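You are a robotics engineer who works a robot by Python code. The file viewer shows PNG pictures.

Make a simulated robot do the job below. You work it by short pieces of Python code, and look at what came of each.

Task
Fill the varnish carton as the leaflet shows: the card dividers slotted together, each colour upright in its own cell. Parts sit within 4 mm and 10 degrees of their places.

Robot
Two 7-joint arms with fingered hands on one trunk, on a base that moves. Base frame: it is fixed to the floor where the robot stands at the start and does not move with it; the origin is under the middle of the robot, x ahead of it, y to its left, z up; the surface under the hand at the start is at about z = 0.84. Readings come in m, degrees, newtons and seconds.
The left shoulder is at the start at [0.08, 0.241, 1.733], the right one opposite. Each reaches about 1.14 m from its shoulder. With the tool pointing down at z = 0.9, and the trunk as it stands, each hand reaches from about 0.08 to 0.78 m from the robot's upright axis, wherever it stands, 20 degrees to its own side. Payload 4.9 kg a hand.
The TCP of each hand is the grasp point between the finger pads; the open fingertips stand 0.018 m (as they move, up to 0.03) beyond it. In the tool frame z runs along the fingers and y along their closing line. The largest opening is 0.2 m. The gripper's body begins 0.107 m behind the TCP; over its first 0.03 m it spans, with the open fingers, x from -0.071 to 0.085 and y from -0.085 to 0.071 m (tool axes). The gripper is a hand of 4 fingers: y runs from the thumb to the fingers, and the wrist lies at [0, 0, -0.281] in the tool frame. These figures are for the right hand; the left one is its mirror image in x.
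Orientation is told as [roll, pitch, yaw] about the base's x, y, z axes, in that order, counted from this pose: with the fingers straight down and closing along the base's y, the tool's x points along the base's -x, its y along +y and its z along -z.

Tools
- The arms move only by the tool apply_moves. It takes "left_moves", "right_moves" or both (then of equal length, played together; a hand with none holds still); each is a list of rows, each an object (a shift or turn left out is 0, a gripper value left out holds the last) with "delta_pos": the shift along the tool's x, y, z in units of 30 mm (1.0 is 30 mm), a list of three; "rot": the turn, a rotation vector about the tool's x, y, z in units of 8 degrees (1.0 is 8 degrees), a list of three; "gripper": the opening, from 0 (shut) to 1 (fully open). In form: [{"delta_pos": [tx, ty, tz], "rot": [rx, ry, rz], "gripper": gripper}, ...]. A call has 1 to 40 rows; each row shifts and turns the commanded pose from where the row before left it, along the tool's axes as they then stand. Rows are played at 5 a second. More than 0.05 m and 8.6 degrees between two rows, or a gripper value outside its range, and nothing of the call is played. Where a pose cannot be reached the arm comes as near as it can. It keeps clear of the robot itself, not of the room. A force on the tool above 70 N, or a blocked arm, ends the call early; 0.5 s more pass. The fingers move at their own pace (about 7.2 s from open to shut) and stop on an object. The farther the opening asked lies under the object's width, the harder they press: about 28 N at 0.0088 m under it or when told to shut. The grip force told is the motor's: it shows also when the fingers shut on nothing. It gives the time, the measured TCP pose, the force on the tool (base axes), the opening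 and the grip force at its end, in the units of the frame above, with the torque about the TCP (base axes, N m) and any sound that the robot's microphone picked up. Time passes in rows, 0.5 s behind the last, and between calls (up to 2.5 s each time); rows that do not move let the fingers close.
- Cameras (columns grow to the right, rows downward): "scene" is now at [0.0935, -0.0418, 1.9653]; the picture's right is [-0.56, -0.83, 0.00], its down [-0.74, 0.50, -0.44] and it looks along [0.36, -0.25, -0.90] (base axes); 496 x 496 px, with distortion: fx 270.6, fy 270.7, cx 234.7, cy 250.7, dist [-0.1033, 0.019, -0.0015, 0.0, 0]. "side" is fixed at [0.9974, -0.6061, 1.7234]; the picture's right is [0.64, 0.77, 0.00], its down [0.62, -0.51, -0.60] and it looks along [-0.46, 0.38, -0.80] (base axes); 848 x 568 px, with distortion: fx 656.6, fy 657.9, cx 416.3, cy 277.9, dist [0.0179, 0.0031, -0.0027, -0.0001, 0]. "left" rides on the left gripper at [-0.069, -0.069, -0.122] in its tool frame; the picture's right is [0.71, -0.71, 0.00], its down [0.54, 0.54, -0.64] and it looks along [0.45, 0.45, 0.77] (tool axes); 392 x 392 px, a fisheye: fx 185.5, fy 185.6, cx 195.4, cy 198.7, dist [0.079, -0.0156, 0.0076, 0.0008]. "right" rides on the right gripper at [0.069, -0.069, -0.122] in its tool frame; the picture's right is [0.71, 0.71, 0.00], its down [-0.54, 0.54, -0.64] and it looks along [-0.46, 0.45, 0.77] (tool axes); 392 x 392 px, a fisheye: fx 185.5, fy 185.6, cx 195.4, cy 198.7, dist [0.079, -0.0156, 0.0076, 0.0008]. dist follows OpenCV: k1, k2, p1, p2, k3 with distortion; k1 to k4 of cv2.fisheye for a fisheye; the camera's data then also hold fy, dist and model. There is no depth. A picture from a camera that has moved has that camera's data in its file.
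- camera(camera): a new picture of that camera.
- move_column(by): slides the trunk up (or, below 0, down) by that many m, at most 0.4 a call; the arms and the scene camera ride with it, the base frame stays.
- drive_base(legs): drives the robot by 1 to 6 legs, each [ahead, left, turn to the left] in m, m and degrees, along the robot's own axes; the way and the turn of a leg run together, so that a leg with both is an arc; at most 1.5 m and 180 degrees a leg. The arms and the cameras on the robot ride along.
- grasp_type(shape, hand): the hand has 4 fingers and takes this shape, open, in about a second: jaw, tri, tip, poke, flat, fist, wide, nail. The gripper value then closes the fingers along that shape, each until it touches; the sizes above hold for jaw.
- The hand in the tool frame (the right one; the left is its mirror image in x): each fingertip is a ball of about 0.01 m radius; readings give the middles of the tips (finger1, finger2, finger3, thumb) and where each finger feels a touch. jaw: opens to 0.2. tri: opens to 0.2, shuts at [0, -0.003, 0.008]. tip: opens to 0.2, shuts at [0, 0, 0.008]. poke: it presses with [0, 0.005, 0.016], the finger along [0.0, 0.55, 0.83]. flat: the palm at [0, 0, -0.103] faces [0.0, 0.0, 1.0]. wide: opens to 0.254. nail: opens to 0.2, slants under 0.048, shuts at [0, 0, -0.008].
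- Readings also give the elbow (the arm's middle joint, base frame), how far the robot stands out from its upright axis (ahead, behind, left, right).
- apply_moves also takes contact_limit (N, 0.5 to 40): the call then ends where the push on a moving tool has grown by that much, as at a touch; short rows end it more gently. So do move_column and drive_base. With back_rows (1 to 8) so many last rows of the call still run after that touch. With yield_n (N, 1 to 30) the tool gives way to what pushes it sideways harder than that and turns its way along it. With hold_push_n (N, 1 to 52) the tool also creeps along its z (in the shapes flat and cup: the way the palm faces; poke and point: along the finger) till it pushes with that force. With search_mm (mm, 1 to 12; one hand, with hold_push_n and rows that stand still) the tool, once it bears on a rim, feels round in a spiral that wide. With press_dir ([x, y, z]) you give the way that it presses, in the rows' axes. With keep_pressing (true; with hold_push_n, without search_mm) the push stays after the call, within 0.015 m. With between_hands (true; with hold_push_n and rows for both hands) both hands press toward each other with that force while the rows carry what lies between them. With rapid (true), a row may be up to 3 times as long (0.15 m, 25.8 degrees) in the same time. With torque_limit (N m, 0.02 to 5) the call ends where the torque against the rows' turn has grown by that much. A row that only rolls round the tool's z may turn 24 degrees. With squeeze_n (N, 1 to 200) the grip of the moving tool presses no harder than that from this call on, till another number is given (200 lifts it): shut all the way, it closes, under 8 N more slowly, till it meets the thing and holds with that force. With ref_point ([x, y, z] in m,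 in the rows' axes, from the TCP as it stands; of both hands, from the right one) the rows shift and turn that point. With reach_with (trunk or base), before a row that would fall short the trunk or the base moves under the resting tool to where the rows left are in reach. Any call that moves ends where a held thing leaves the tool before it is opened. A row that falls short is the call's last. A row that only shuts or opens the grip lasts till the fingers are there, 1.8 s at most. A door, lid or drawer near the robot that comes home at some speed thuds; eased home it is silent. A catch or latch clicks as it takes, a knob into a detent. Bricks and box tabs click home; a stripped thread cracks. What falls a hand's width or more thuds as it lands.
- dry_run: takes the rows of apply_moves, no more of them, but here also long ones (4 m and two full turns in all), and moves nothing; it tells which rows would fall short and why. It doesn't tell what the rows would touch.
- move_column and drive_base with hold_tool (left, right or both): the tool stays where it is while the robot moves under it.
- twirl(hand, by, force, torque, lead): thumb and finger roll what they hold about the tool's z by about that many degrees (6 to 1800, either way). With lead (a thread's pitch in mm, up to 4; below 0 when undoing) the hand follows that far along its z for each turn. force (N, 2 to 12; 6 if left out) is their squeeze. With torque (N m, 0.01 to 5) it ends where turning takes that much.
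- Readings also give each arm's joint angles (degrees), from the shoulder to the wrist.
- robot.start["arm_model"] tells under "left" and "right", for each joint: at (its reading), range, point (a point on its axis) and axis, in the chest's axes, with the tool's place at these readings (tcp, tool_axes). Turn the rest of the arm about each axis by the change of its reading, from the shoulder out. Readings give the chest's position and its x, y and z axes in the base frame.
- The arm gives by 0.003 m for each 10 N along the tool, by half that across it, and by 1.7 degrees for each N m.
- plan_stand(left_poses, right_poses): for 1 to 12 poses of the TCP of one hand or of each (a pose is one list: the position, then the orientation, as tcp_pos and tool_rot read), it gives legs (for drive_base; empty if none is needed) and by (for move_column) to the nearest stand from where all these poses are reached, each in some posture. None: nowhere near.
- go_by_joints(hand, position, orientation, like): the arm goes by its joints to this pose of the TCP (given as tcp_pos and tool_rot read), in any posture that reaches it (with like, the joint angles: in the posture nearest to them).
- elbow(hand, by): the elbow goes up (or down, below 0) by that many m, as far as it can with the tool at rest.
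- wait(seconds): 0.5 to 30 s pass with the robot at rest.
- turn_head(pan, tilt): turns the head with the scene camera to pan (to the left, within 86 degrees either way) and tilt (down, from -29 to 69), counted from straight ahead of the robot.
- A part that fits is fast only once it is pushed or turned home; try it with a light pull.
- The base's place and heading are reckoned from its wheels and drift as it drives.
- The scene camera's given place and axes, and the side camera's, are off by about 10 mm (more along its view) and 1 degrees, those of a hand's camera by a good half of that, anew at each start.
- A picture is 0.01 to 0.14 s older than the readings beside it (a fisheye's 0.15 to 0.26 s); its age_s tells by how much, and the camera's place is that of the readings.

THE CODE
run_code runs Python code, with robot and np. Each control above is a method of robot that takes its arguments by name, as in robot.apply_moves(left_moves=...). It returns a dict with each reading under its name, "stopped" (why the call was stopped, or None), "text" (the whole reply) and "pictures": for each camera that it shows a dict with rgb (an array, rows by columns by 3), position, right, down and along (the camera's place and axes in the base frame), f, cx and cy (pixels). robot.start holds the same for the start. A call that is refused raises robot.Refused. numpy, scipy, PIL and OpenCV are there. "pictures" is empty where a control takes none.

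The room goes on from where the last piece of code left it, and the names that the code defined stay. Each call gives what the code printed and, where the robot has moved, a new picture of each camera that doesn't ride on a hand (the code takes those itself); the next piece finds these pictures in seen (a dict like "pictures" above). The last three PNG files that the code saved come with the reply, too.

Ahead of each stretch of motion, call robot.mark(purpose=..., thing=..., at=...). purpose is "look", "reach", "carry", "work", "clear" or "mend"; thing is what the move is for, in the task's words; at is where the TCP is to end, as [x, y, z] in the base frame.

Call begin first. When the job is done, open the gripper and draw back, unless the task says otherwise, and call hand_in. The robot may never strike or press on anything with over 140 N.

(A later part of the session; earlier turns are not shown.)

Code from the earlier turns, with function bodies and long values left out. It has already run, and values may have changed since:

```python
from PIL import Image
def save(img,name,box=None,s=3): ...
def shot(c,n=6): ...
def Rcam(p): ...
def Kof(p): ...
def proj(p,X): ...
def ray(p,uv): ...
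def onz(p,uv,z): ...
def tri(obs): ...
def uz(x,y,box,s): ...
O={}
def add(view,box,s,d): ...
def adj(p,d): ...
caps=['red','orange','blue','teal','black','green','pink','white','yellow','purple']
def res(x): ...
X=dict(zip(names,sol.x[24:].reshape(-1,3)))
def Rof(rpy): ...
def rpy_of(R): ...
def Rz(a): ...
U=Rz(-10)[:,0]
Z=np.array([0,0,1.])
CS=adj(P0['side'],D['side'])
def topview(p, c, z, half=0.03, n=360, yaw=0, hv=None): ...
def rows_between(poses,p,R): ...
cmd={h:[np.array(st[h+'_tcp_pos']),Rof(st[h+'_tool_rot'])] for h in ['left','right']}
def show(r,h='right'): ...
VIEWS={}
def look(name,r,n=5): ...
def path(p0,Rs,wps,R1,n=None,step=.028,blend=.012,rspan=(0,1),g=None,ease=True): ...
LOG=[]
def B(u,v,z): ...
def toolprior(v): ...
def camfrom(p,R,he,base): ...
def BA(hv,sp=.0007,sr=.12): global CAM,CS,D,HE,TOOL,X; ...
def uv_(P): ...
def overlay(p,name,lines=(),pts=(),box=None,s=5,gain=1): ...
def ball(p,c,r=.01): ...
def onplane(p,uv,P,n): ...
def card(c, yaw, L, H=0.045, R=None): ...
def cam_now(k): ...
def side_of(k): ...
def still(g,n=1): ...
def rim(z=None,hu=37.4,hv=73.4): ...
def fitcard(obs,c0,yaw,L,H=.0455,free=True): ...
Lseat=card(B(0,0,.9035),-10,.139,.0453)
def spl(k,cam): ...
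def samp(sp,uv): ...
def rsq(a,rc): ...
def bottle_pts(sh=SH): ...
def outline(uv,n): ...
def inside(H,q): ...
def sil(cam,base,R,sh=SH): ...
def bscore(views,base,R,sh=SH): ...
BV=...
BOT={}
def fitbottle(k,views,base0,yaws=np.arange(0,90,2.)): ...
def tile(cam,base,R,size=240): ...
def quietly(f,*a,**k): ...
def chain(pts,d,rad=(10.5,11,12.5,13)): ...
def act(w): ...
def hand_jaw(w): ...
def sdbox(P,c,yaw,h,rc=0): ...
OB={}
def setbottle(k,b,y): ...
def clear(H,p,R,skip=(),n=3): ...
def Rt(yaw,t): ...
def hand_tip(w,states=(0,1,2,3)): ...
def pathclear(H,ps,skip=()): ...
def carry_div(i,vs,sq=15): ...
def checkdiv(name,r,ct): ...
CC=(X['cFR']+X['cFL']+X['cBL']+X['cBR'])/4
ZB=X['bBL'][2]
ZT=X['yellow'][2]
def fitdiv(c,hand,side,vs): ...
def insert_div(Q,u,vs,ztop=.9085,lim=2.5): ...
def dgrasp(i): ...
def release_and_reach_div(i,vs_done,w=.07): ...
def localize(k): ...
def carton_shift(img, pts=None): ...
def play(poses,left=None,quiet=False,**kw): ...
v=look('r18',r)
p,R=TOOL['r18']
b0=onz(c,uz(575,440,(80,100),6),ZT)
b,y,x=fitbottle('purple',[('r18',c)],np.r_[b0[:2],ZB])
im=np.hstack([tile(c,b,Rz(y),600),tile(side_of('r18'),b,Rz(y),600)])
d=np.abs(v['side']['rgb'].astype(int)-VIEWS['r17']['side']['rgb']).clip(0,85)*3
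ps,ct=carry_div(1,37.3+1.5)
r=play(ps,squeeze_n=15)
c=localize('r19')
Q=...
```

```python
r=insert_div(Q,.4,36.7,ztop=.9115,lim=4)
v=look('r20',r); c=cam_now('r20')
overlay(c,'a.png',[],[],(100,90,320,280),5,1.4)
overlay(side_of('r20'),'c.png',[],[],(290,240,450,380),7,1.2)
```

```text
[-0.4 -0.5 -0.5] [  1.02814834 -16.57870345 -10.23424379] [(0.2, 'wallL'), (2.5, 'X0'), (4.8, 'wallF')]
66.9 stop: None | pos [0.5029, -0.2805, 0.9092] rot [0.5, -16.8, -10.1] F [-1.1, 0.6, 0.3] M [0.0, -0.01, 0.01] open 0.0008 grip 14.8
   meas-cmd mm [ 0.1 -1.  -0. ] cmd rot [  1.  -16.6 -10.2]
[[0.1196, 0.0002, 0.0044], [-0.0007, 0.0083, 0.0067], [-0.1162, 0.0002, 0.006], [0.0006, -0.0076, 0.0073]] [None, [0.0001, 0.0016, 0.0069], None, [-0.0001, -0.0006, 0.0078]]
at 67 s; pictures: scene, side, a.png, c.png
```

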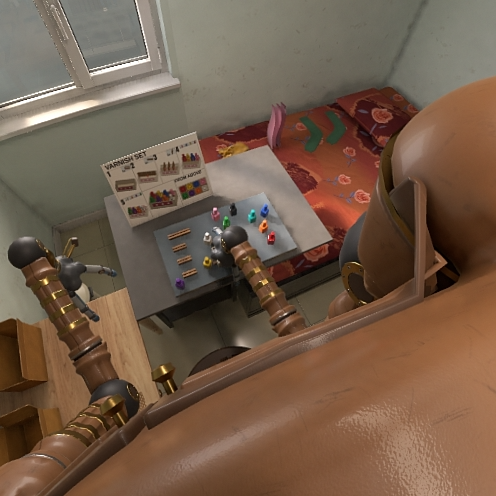

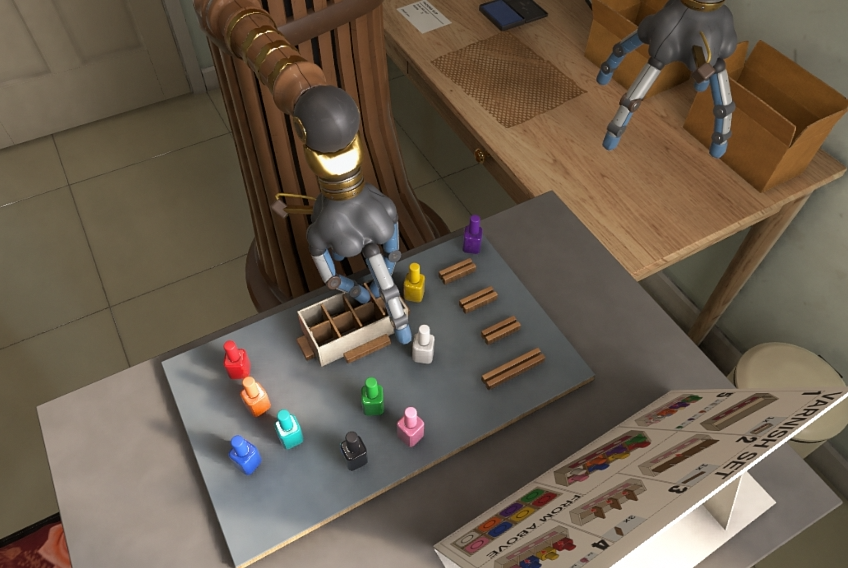

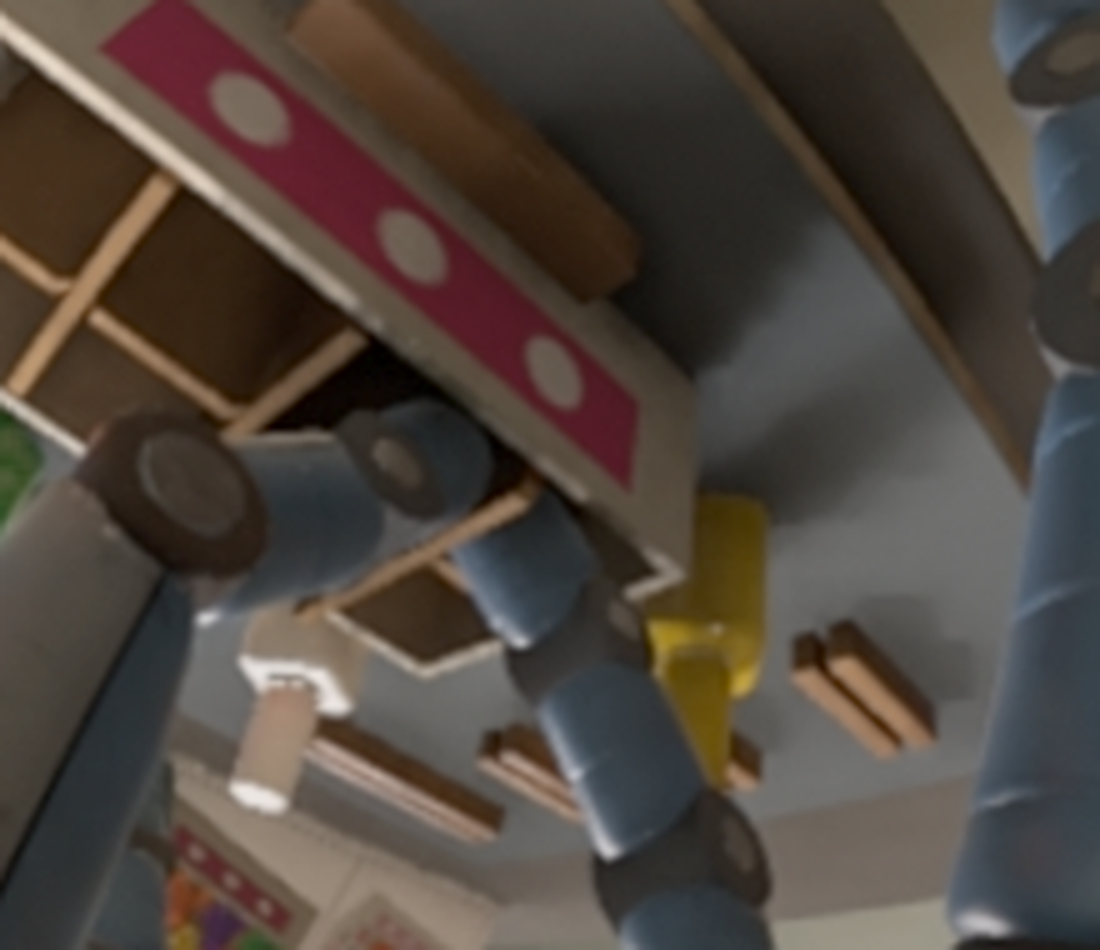

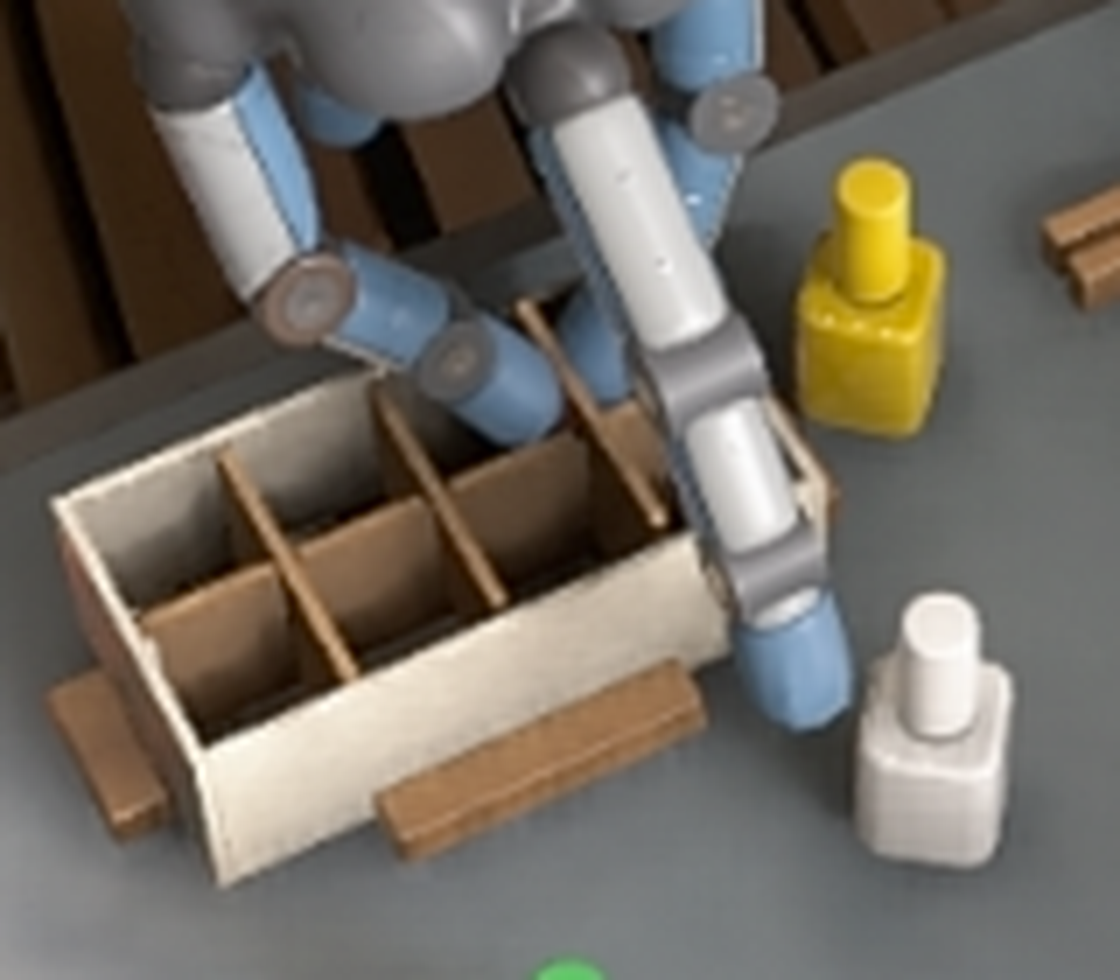

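```python
OB['X37']=(B(0,36.7,.881),-10,(.034,.0015,.0225),0)
BV['red']+=['r12','r15','r16']; BV['orange']+=['r12','r15','r16','r19']; BV['blue']+=['r15']; BV['green']+=['r19']
for k in ['red','orange','blue','green','pink','white','yellow']:
    vs=[(n,CAM[n]) for n in BV[k]]
    b,y,x=fitbottle(k,vs,np.r_[X[k][:2],ZB]); BOT[k]=((b+np.r_[X[k][:2],ZB])/2,y); setbottle(k,*BOT[k])
    print(k,uv_(b),'yaw',round(y,1),x[:2].round(2),[float(y//1+np.arange(-20,21)[np.argmax([bscore([w],b,Rz(y//1+d)) for d in range(-20,21)])]) for w in vs])
ZF=ZB+.003
CELL=dict(pink=(18,-53.6),blue=(18,-17.3),yellow=(18,18.8),red=(18,54.4),white=(-17.7,-53.6),orange=(-17.7,-16.9),purple=(-17.7,19.2),green=(-17.7,54.4))
OB0=dict(OB)
for k,(u,v_) in CELL.items():
    OB.pop(k);OB.pop(k+' cap')
    for d in (7,10):
        p=B(u,v_,ZT+.003+.008-d/1e3)
        print(k,d,[(a,clear(hand_jaw(24),p,Rof([0,0,-10+a]),n=1)[0][0]) for a in (20,30,35,40,45,50,55,60,70)])
    setbottle(k,B(u,v_,ZF),-10)
OB=dict(OB0)
```

```text
red [ -13.3 -181.5  855.6] yaw 54.8 [ 0.72 -0.51] [63.0, 55.0, 54.0, 52.0, 56.0, 55.0, 54.0]
orange [  53.  -178.2  855.6] yaw 2.6 [ 0.25 -0.19] [-2.0, 2.0, 4.0, 1.0, 5.0, 5.0, 5.0, 3.0]
blue [ 125.4 -220.1  855.6] yaw 16.3 [ 0.64 -0.57] [21.0, 14.0, 14.0, 17.0, 17.0]
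green [133.3 -34.6 855.6] yaw 55.3 [ 0.42 -0.28] [57.0, 52.0, 52.0, 54.0, 57.0]
pink [197.3  -8.8 855.6] yaw 8.1 [ 0.59 -0.47] [6.0, 14.0, 16.0, 12.0, 12.0]
Traceback (most recent call last):
  File "code41", line 5, in <module>
    vs=[(n,CAM[n]) for n in BV[k]]
           ~~~^^^
KeyError: 'r7'
at 67 s; pictures: none, as the robot has not moved
```

```python
for k in BV: BV[k]=[n for n in BV[k] if n!='r7']
for k in ['white','yellow']:
    vs=[(n,CAM[n]) for n in BV[k]]
    b,y,x=fitbottle(k,vs,np.r_[X[k][:2],ZB]); BOT[k]=((b+np.r_[X[k][:2],ZB])/2,y); setbottle(k,*BOT[k])
    print(k,uv_(b),'yaw',round(y,1),x[:2].round(2))
ZF=ZB+.003
CELL=dict(pink=(18,-53.6),blue=(18,-17.3),yellow=(18,18.8),red=(18,54.4),white=(-17.7,-53.6),orange=(-17.7,-16.9),purple=(-17.7,19.2),green=(-17.7,54.4))
OB0=dict(OB)
for k,(u,v_) in CELL.items():
    OB.pop(k);OB.pop(k+' cap')
    for d in (7,10):
        p=B(u,v_,ZT+.003+.008-d/1e3)
        print(k,d,[(a,clear(hand_jaw(24),p,Rof([0,0,-10+a]),n=1)[0][0]) for a in (20,30,35,40,45,50,55,60,70)])
    print('   pick',[(a,clear(hand_jaw(30),np.r_[BOT[k][0][:2],ZT-.001],Rof([0,0,BOT[k][1]+a]),n=1)[0]) for a in (35,45,55)])
    setbottle(k,B(u,v_,ZF),-10)
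OB=dict(OB0)
```

```text
white [ 93.6  69.7 855.6] yaw 40.9 [ 0.06 -0.27]
yellow [-11.2 112.1 855.6] yaw 38.3 [-0.15 -0.32]
pink 7 [(20, 8.5), (30, 8.5), (35, 8.5), (40, 8.5), (45, 8.5), (50, 8.5), (55, 8.5), (60, 8.5), (70, 8.5)]
pink 10 [(20, 5.5), (30, 5.5), (35, 5.5), (40, 5.5), (45, 5.5), (50, 5.5), (55, 5.5), (60, 5.5), (70, 5.5)]
   pick [(35, (21.7, 'green cap')), (45, (28.0, 'black cap')), (55, (23.7, 'black cap'))]
blue 7 [(20, -5.5), (30, -0.6), (35, 2.0), (40, 4.5), (45, 6.9), (50, 4.5), (55, 2.0), (60, -0.6), (70, -5.5)]
blue 10 [(20, -6.3), (30, -0.8), (35, 1.9), (40, 4.5), (45, 5.5), (50, 4.5), (55, 1.9), (60, -0.8), (70, -6.3)]
   pick [(35, (19.8, 'teal cap')), (45, (13.5, 'teal cap')), (55, (8.7, 'teal cap'))]
yellow 7 [(20, -5.6), (30, -0.7), (35, 1.8), (40, 4.4), (45, 6.7), (50, 4.4), (55, 1.8), (60, -0.7), (70, -5.6)]
yellow 10 [(20, -6.4), (30, -0.9), (35, 1.8), (40, 4.4), (45, 5.5), (50, 4.4), (55, 1.8), (60, -0.9), (70, -6.4)]
   pick [(35, (9.4, 'wallL')), (45, (9.3, 'wallL')), (55, (9.7, 'wallL'))]
red 7 [(20, -5.9), (30, -1.0), (35, 1.6), (40, 4.1), (45, 6.4), (50, 4.1), (55, 1.6), (60, -1.0), (70, -5.9)]
red 10 [(20, -6.6), (30, -1.1), (35, 1.5), (40, 4.1), (45, 5.5), (50, 4.1), (55, 1.5), (60, -1.1), (70, -6.6)]
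   pick [(35, (8.4, 'orange cap')), (45, (11.8, 'orange cap')), (55, (17.3, 'orange cap'))]
white 7 [(20, -5.9), (30, -0.9), (35, 1.1), (40, 0.2), (45, -0.2), (50, 0.1), (55, 0.9), (60, -0.9), (70, -5.9)]
white 10 [(20, -6.6), (30, -1.1), (35, -0.8), (40, -1.9), (45, -2.4), (50, -2.1), (55, -1.1), (60, -1.1), (70, -6.6)]
   pick [(35, (18.5, 'red cap')), (45, (15.4, 'red cap')), (55, (15.2, 'red cap'))]
orange 7 [(20, -5.5), (30, -0.6), (35, 0.7), (40, -0.2), (45, -0.5), (50, -0.2), (55, 0.7), (60, -1.2), (70, -6.2)]
orange 10 [(20, -6.2), (30, -0.7), (35, -1.2), (40, -2.3), (45, -2.7), (50, -2.3), (55, -1.2), (60, -1.4), (70, -6.9)]
   pick [(35, (21.9, 'teal cap')), (45, (28.7, 'teal cap')), (55, (30.3, 'teal cap'))]
purple 7 [(20, -5.6), (30, -0.7), (35, 0.4), (40, -0.5), (45, -0.8), (50, -0.4), (55, 0.6), (60, -1.2), (70, -6.2)]
purple 10 [(20, -6.4), (30, -0.9), (35, -1.6), (40, -2.6), (45, -2.9), (50, -2.5), (55, -1.4), (60, -1.4), (70, -6.9)]
   pick [(35, (53.5, 'board')), (45, (53.5, 'board')), (55, (53.5, 'board'))]
green 7 [(20, -6.2), (30, -1.2), (35, 0.7), (40, -0.3), (45, -0.6), (50, -0.3), (55, 0.7), (60, -1.2), (70, -6.2)]
green 10 [(20, -6.8), (30, -1.3), (35, -1.3), (40, -2.4), (45, -2.7), (50, -2.4), (55, -1.3), (60, -1.3), (70, -6.8)]
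   pick [(35, (33.6, 'black cap')), (45, (27.4, 'black cap')), (55, (22.5, 'black cap'))]
at 67 s; pictures: none, as the robot has not moved
```

```python
def hyaw(y): return (y+45+100)%90-100
BOT['pink']=(BOT['pink'][0],11.5)
def capG(k,d=.008): return np.r_[BOT[k][0][:2],ZT+.008-d]
G=capG('pink'); Rg=Rof([0,0,hyaw(BOT['pink'][1])])
M=B(15,28,.99)
robot.mark(purpose='clear',thing='cross card divider',at=M.tolist())
ps=path(*cmd['right'],[cmd['right'][0]+Z*.06,M],Rof([0,-8,-15]),rspan=(.3,1))
print(pathclear(hand_tip(12),ps[1:],['X37']))
r=play(still(.055,1)+ps)
robot.mark(purpose='reach',thing='pink varnish bottle',at=G.tolist())
r=robot.grasp_type(shape='jaw',hand='right'); print(r['right_opening'],r['right_fingertips'])
ps=path(*cmd['right'],[G+Z*.055-U*.02,G+Z*.04],Rg,n=14,g=.16)
r=play(ps,squeeze_n=15); print(r['right_fingertips'])
v=look('r21',r); c=cam_now('r21')
overlay(c,'a.png',[rim()],[X[k] for k in caps],None,3,1.3)
overlay(side_of('r21'),'b.png',[card(B(0,q,.9035),80,.067)[:2] for q in (-35.6,1,36.8)]+[Lseat[:2]],[],(290,260,415,372),10,1.3)
```

```text
((26.9, 'wallF'), 0)
69.2 stop: None | pos [0.536, -0.2955, 0.9906] rot [0.2, -8.3, -15.0] F [0.2, -0.3, -0.5] M [0.01, -0.03, 0.0] open 0.012 grip 0.1
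   meas-cmd mm [ 0.9 -1.   0.6] cmd rot [ -0.  -8. -15.]
0.1888 [[0.1115, -0.0002, 0.0079], [0.0001, 0.1066, 0.0087], [-0.11, 0.0001, 0.0082], [0.0004, -0.1077, 0.0094]]
73.4 stop: None | pos [0.7092, -0.3627, 0.9682] rot [-0.1, 0.2, -33.4] F [0.1, -0.3, 0.3] M [0.02, -0.04, 0.0] open 0.0359 grip 5.5
   meas-cmd mm [ 1.2 -0.6 -0.2] cmd rot [ -0.    0.  -33.5]
[[0.0182, -0.0002, 0.0039], [0.0002, 0.0179, 0.0033], [-0.0178, 0.0, 0.0031], [0.0, -0.0226, 0.0047]]
at 73 s; pictures: scene, side, a.png, b.png
```

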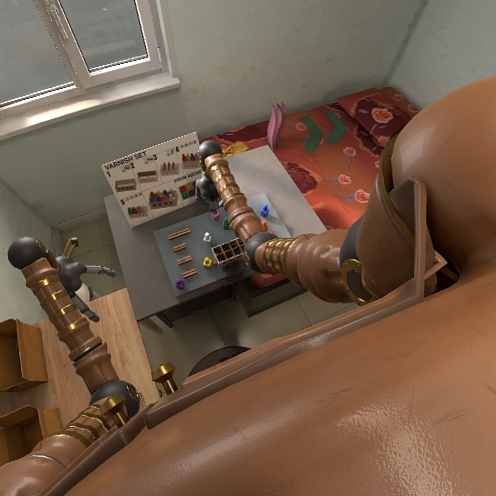

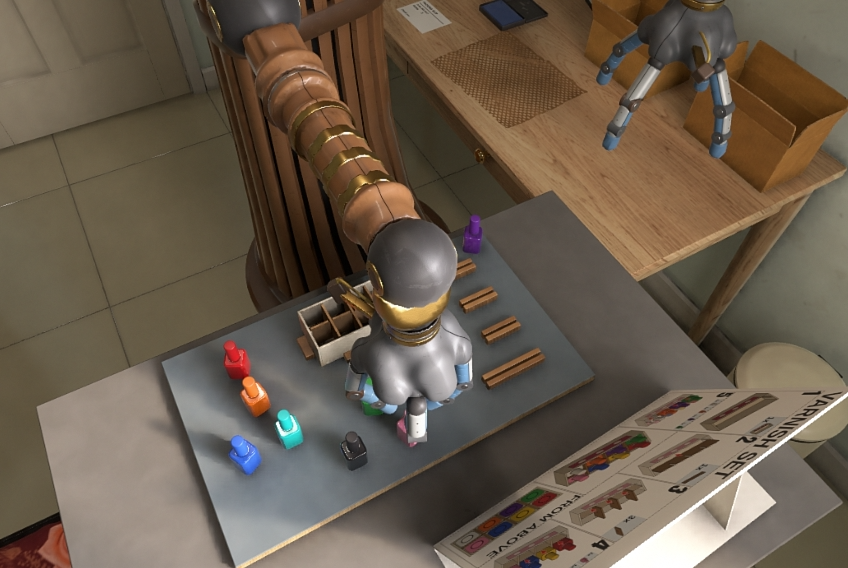

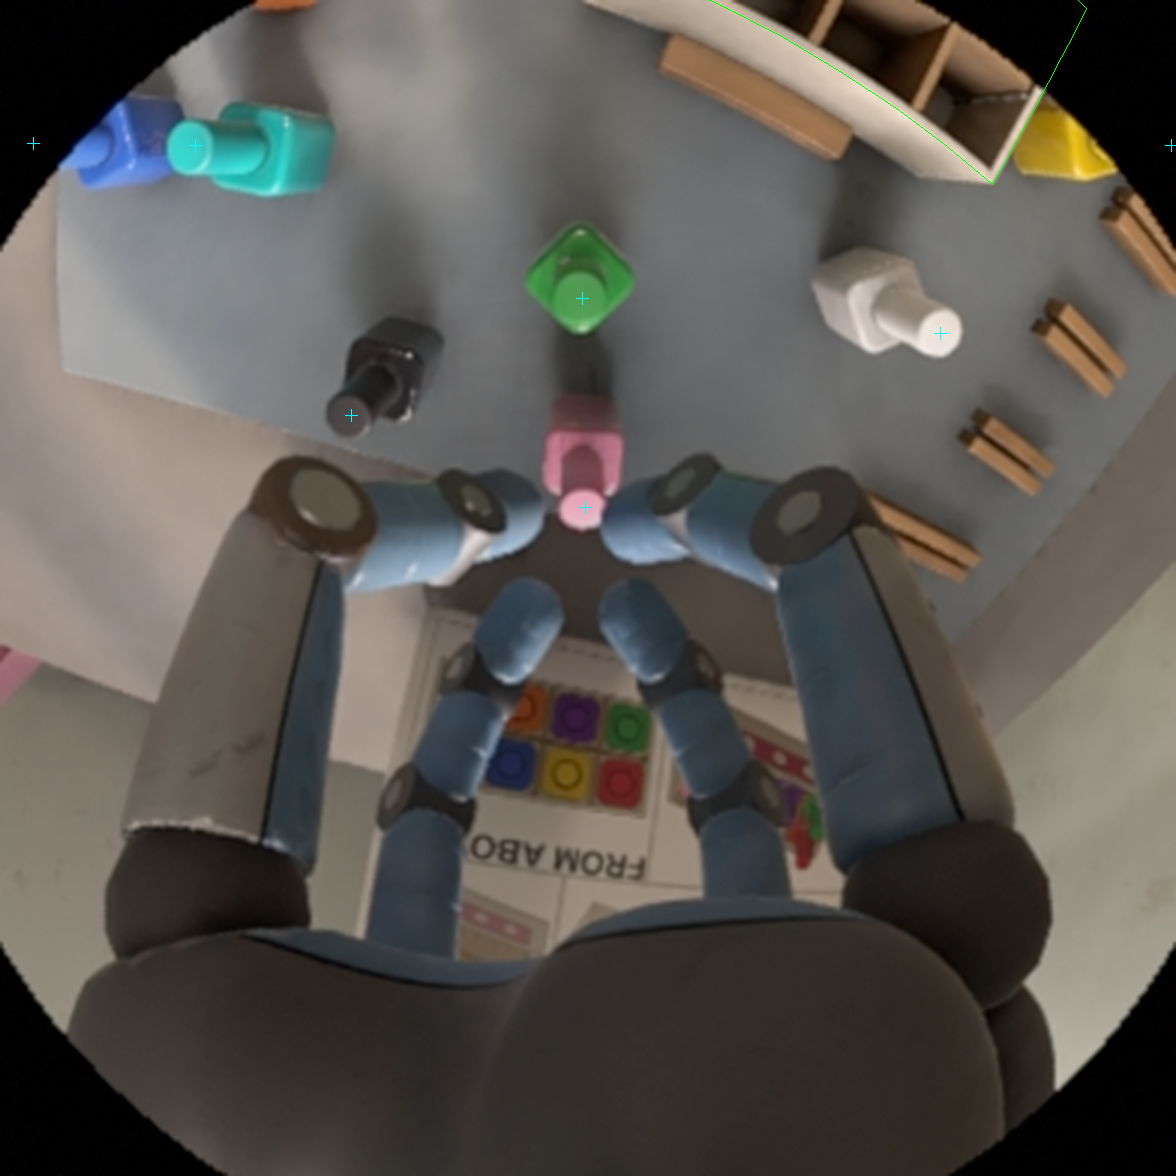

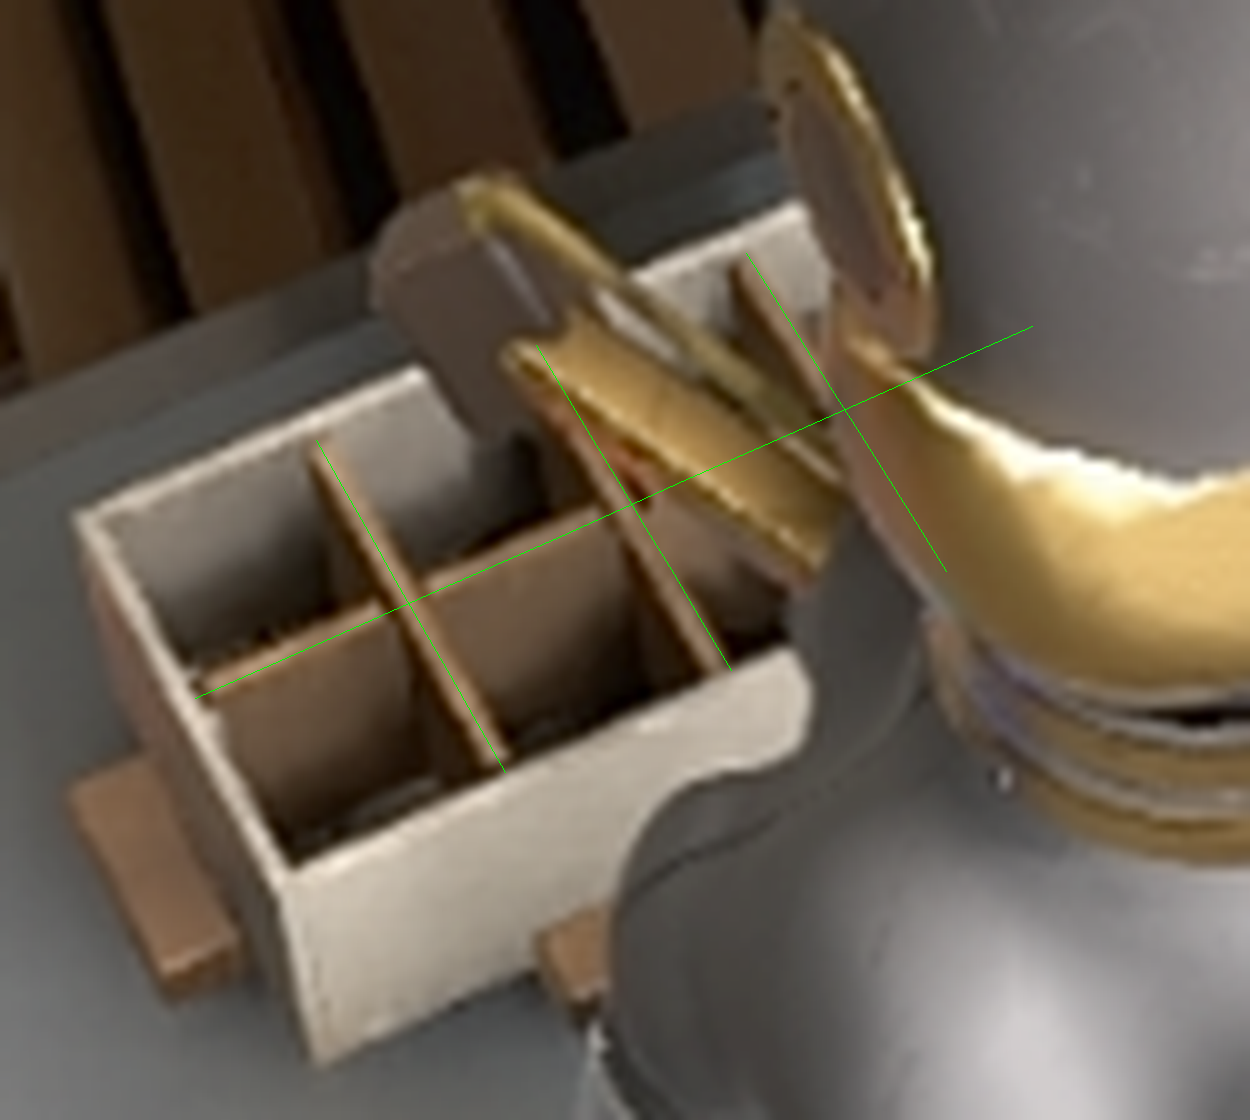

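```python
print(robot.dry_run(right_moves=[{'delta_pos':[0,0,0]}])['text'])
v=look('r21b',r); c=cam_now('r21b'); p,R=TOOL['r21b']
tips=[p+R@t for t in r['right_fingertips']]
overlay(c,'a.png',[ball(c,t) for t in tips],tips,(120,110,270,260),7,1.3)
add('r21b',(0,0),3,dict(green=(580,298),teal=(191,148),white=(938,332),black=(348,416)))
c=localize('r21b')
for k in ['pink','green','white']:
    b,y,x=fitbottle(k,[('r21b',c)],BOT[k][0]); print(k,uv_(b),y,x.round(2))
```

```text
every row is in reach
right fingertips at the last pose, as now bent (base frame): [[0.693, -0.352, 0.965], [0.718, -0.347, 0.965], [0.723, -0.372, 0.965], [0.696, -0.381, 0.964]]
loc [-0.   0.9 -0.2] [ 0.   0.1 -0.3  0.1  0.1 -0.4  0.2  0.1] [198.   -8.8 968.4] [197.   -8.6 968.4]
pink [197.4  -8.6 855.6] 6.01613306606434 [ 0.39 -0.04  0.01]
green [133.5 -34.3 855.6] 55.56365222936599 [ 0.46  0.12 -0.15]
white [ 93.4  70.3 855.6] 41.89386769776921 [-0.07  0.47 -0.04]
at 73 s; pictures: scene, side, a.png
```

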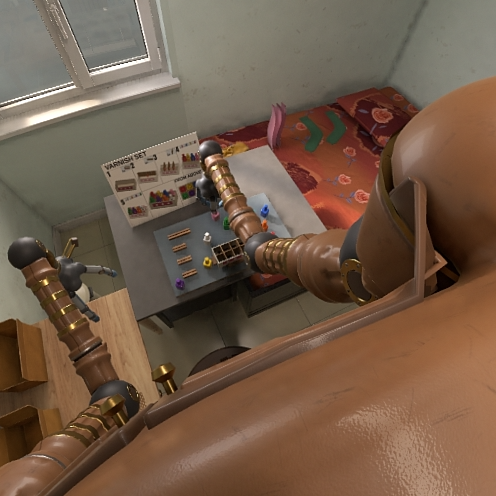

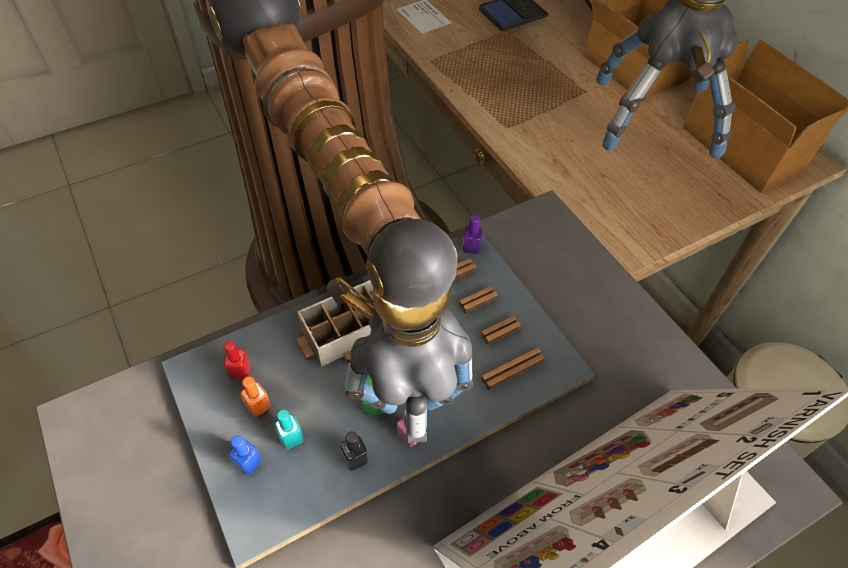

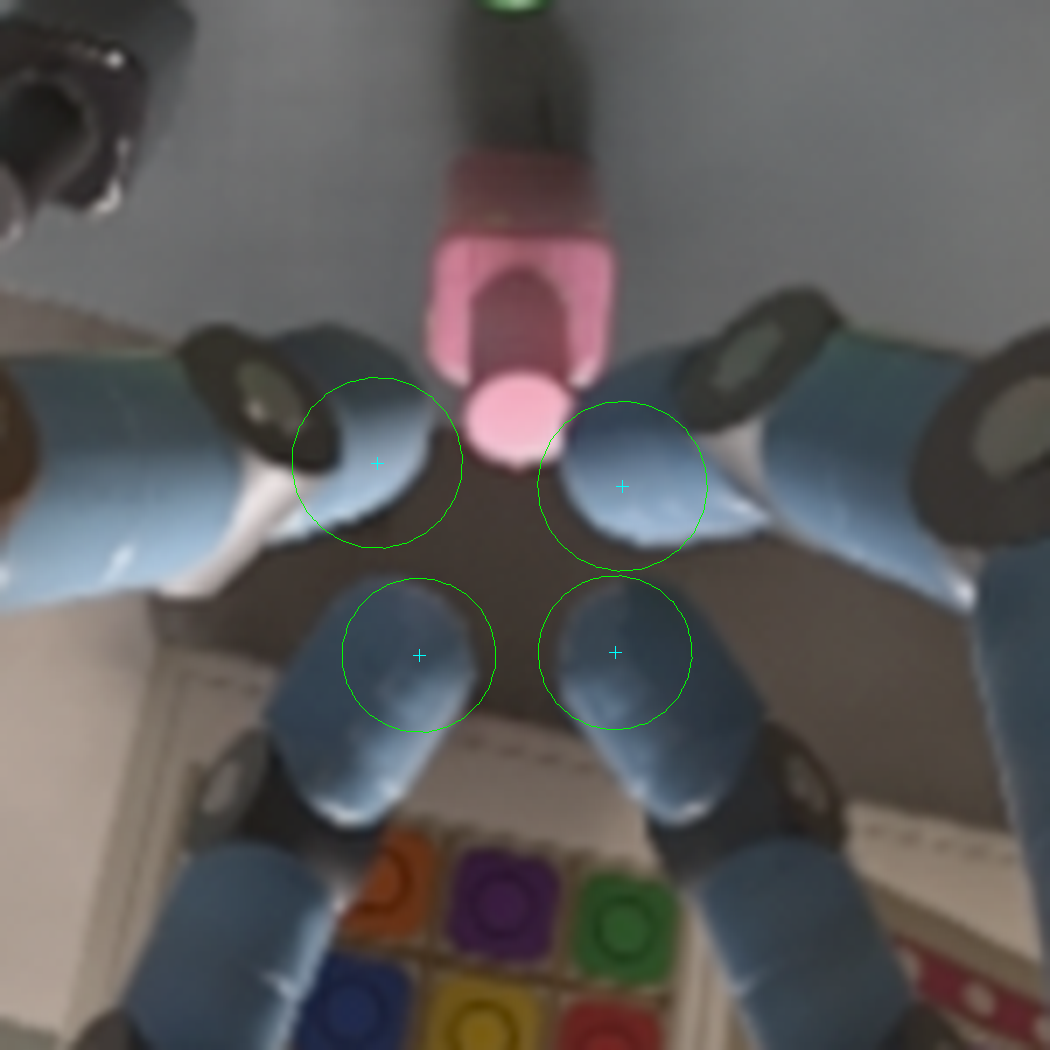

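```python
r=play(path(*cmd['right'],[G+Z*.022],Rg,n=3,g=.16)); print(r['right_fingertips'],r.get('right_touch'))
```

```text
74.5 stop: None | pos [0.7095, -0.3617, 0.9508] rot [-0.1, 0.1, -33.4] F [-0.2, 0.0, -0.3] M [-0.02, 0.02, 0.03] open 0.0315 grip 0.1
   meas-cmd mm [1.5 0.4 0.4] cmd rot [ -0.   -0.  -33.5]
[[0.025, 0.0004, 0.0074], [0.0005, 0.0253, 0.0074], [-0.0239, 0.0, 0.0085], [0.0002, -0.026, 0.0086]] None
at 74 s; pictures: scene, side
```

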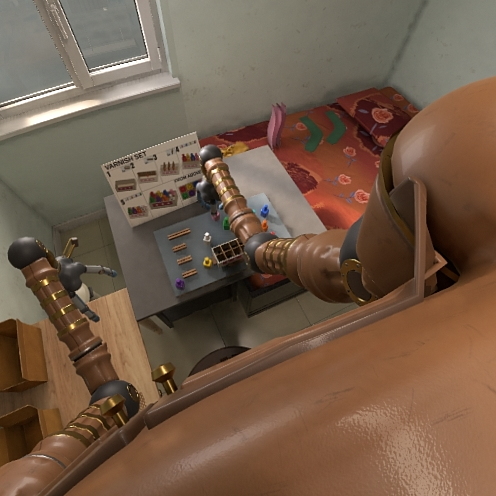

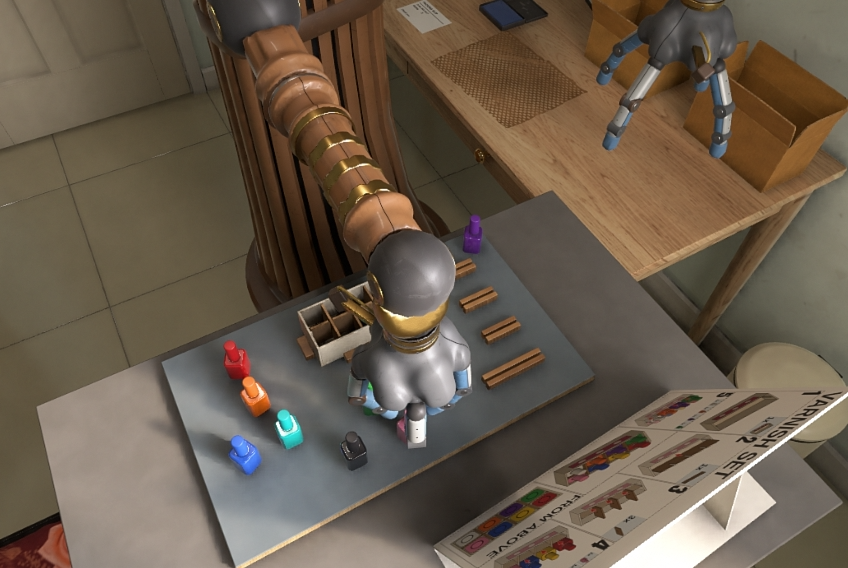

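```python
G=G-U*.0005
ps=path(*cmd['right'],[G],Rg,n=3); ps+=[ps[-1],(G,Rg,0.)]
r=play(ps,squeeze_n=10); print(r['right_fingertips'],r.get('right_touch'))
v=look('r22',r); c=cam_now('r22'); p,R=TOOL['r22']
im=np.hstack([tile(c,BOT['pink'][0],Rz(11.5),700),tile(side_of('r22'),BOT['pink'][0],Rz(11.5),700)]); Image.fromarray(im).save('a.png')
```

```text
77.0 stop: None | pos [0.71, -0.3625, 0.9292] rot [0.0, 0.1, -33.4] F [0.4, 0.1, 0.3] M [0.0, -0.03, 0.02] open 0.0115 grip 6.7
   meas-cmd mm [ 2.5 -0.5  0.8] cmd rot [  0.    0.  -33.5]
[[0.0163, 0.0002, 0.0081], [0.0007, 0.0154, 0.0076], [-0.0149, -0.0002, 0.0078], [0.0002, -0.0147, 0.0083]] [[0.0087, -0.001, 0.0089], [0.0004, 0.0082, 0.0093], [-0.0072, 0.0003, 0.0082], [-0.0001, -0.008, 0.0076]]
at 77 s; pictures: scene, side, a.png
```

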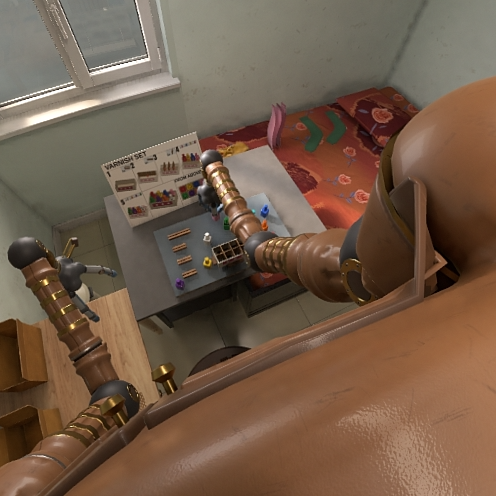

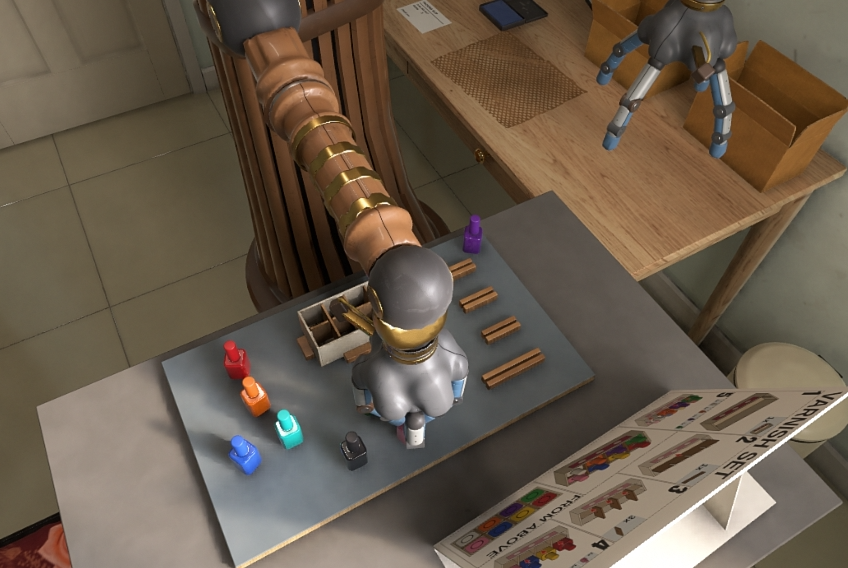

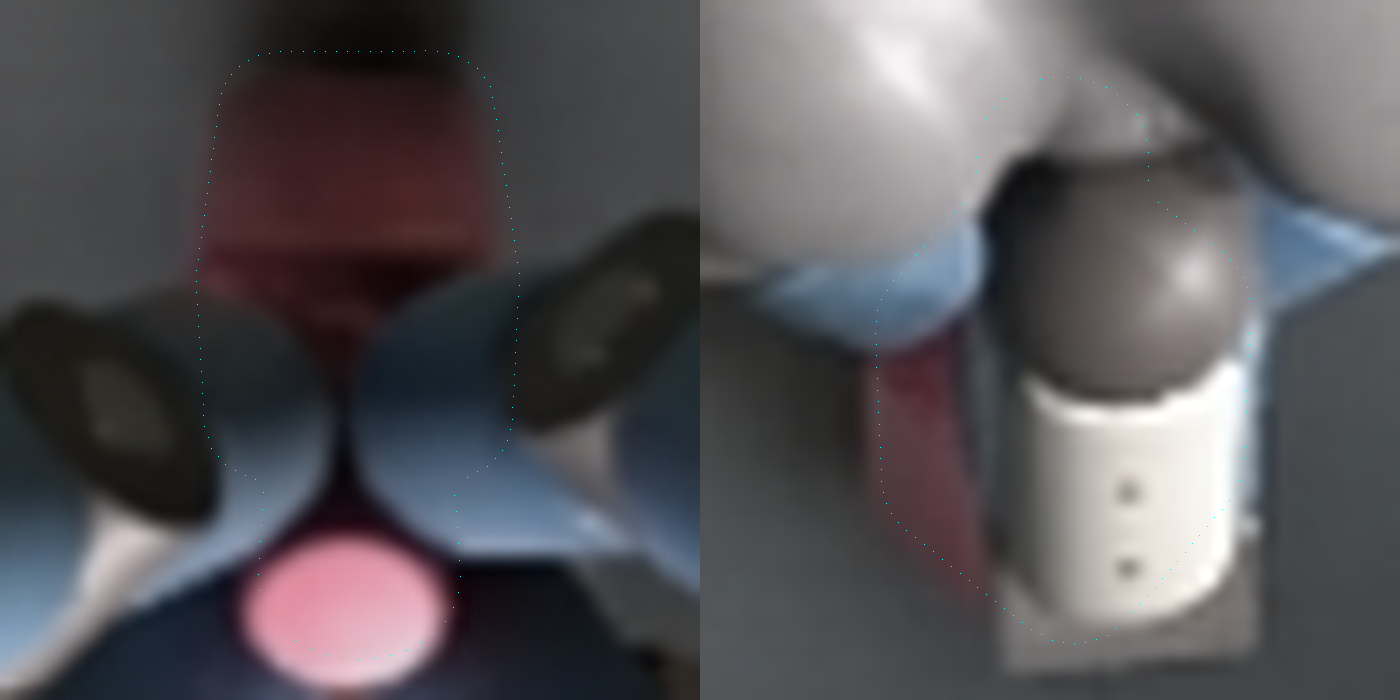

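```python
RC=Rof([0,0,-55])
HB=np.array([[a*.0145,b*.0145,.070,.004] for a,b in [(1,0),(0,1),(-1,0),(0,-1),(0,0),(.7,.7),(-.7,.7),(.7,-.7),(-.7,-.7)]])
def carry_bottle(k,zc=1.02,zh=.9875,pre=()):
    OB.pop(k,None);OB.pop(k+' cap',None)
    p0,Rs=cmd['right'] if not pre else pre[-1][:2]; A=B(*CELL[k],zh)
    ps=path(p0,Rs,[np.r_[p0[:2],zc],np.r_[A[:2],zc],A],RC,rspan=(.15,.85),step=.028,blend=.011)
    cl=[clear(np.r_[hand_jaw(12),HB],q[0],q[1],['board','table'],1)[0] for q in ps]; print(len(ps),sorted(cl)[:4]); assert min(cl)[0]>3
    robot.mark(purpose='carry',thing=k+' varnish bottle',at=B(*CELL[k],.932).tolist())
    return list(pre)+ps+[ps[-1]]
def grid(z=None):
    z=z or CC[2]-.002
    return [rim()]+[card(B(0,q,z),80,.067)[:2] for q in (-35.6,.7,36.5)]+[card(B(.4,0,z),-10,.139)[:2]]
r=play(carry_bottle('pink')); print(r['right_fingertips'],r.get('right_touch'))
v=look('r23',r); c=cam_now('r23'); p,R=TOOL['r23']; print(uv_(p))
overlay(c,'a.png',grid(),[],(140,80,320,230),8,1.4)
bb=p-Z*.0728
im=np.hstack([tile(c,bb,Rz(-10),700),tile(side_of('r23'),bb,Rz(-10),700)]); Image.fromarray(im).save('b.png')
```

```text
13 [(8.2, 'wallB'), (14.8, 'wallB'), (17.4, 'green cap'), (17.4, 'green cap')]
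80.2 stop: None | pos [0.5233, -0.3745, 0.9881] rot [-0.3, 0.0, -55.1] F [0.5, 0.4, -0.6] M [0.0, -0.02, 0.01] open 0.0116 grip 10.0
   meas-cmd mm [-0.6  0.9  0.6] cmd rot [  0.   0. -55.]
[[0.0155, -0.0001, 0.0077], [0.0007, 0.0154, 0.0076], [-0.0149, -0.0002, 0.0078], [0.0002, -0.0147, 0.0083]] [[0.0082, 0.0005, 0.0074], [0.0, 0.0079, 0.0076], [-0.0088, -0.0002, 0.008], [-0.0005, -0.0078, 0.0087]]
[ 17.6 -54.1 988.2]
at 80 s; pictures: scene, side, a.png, b.png
```

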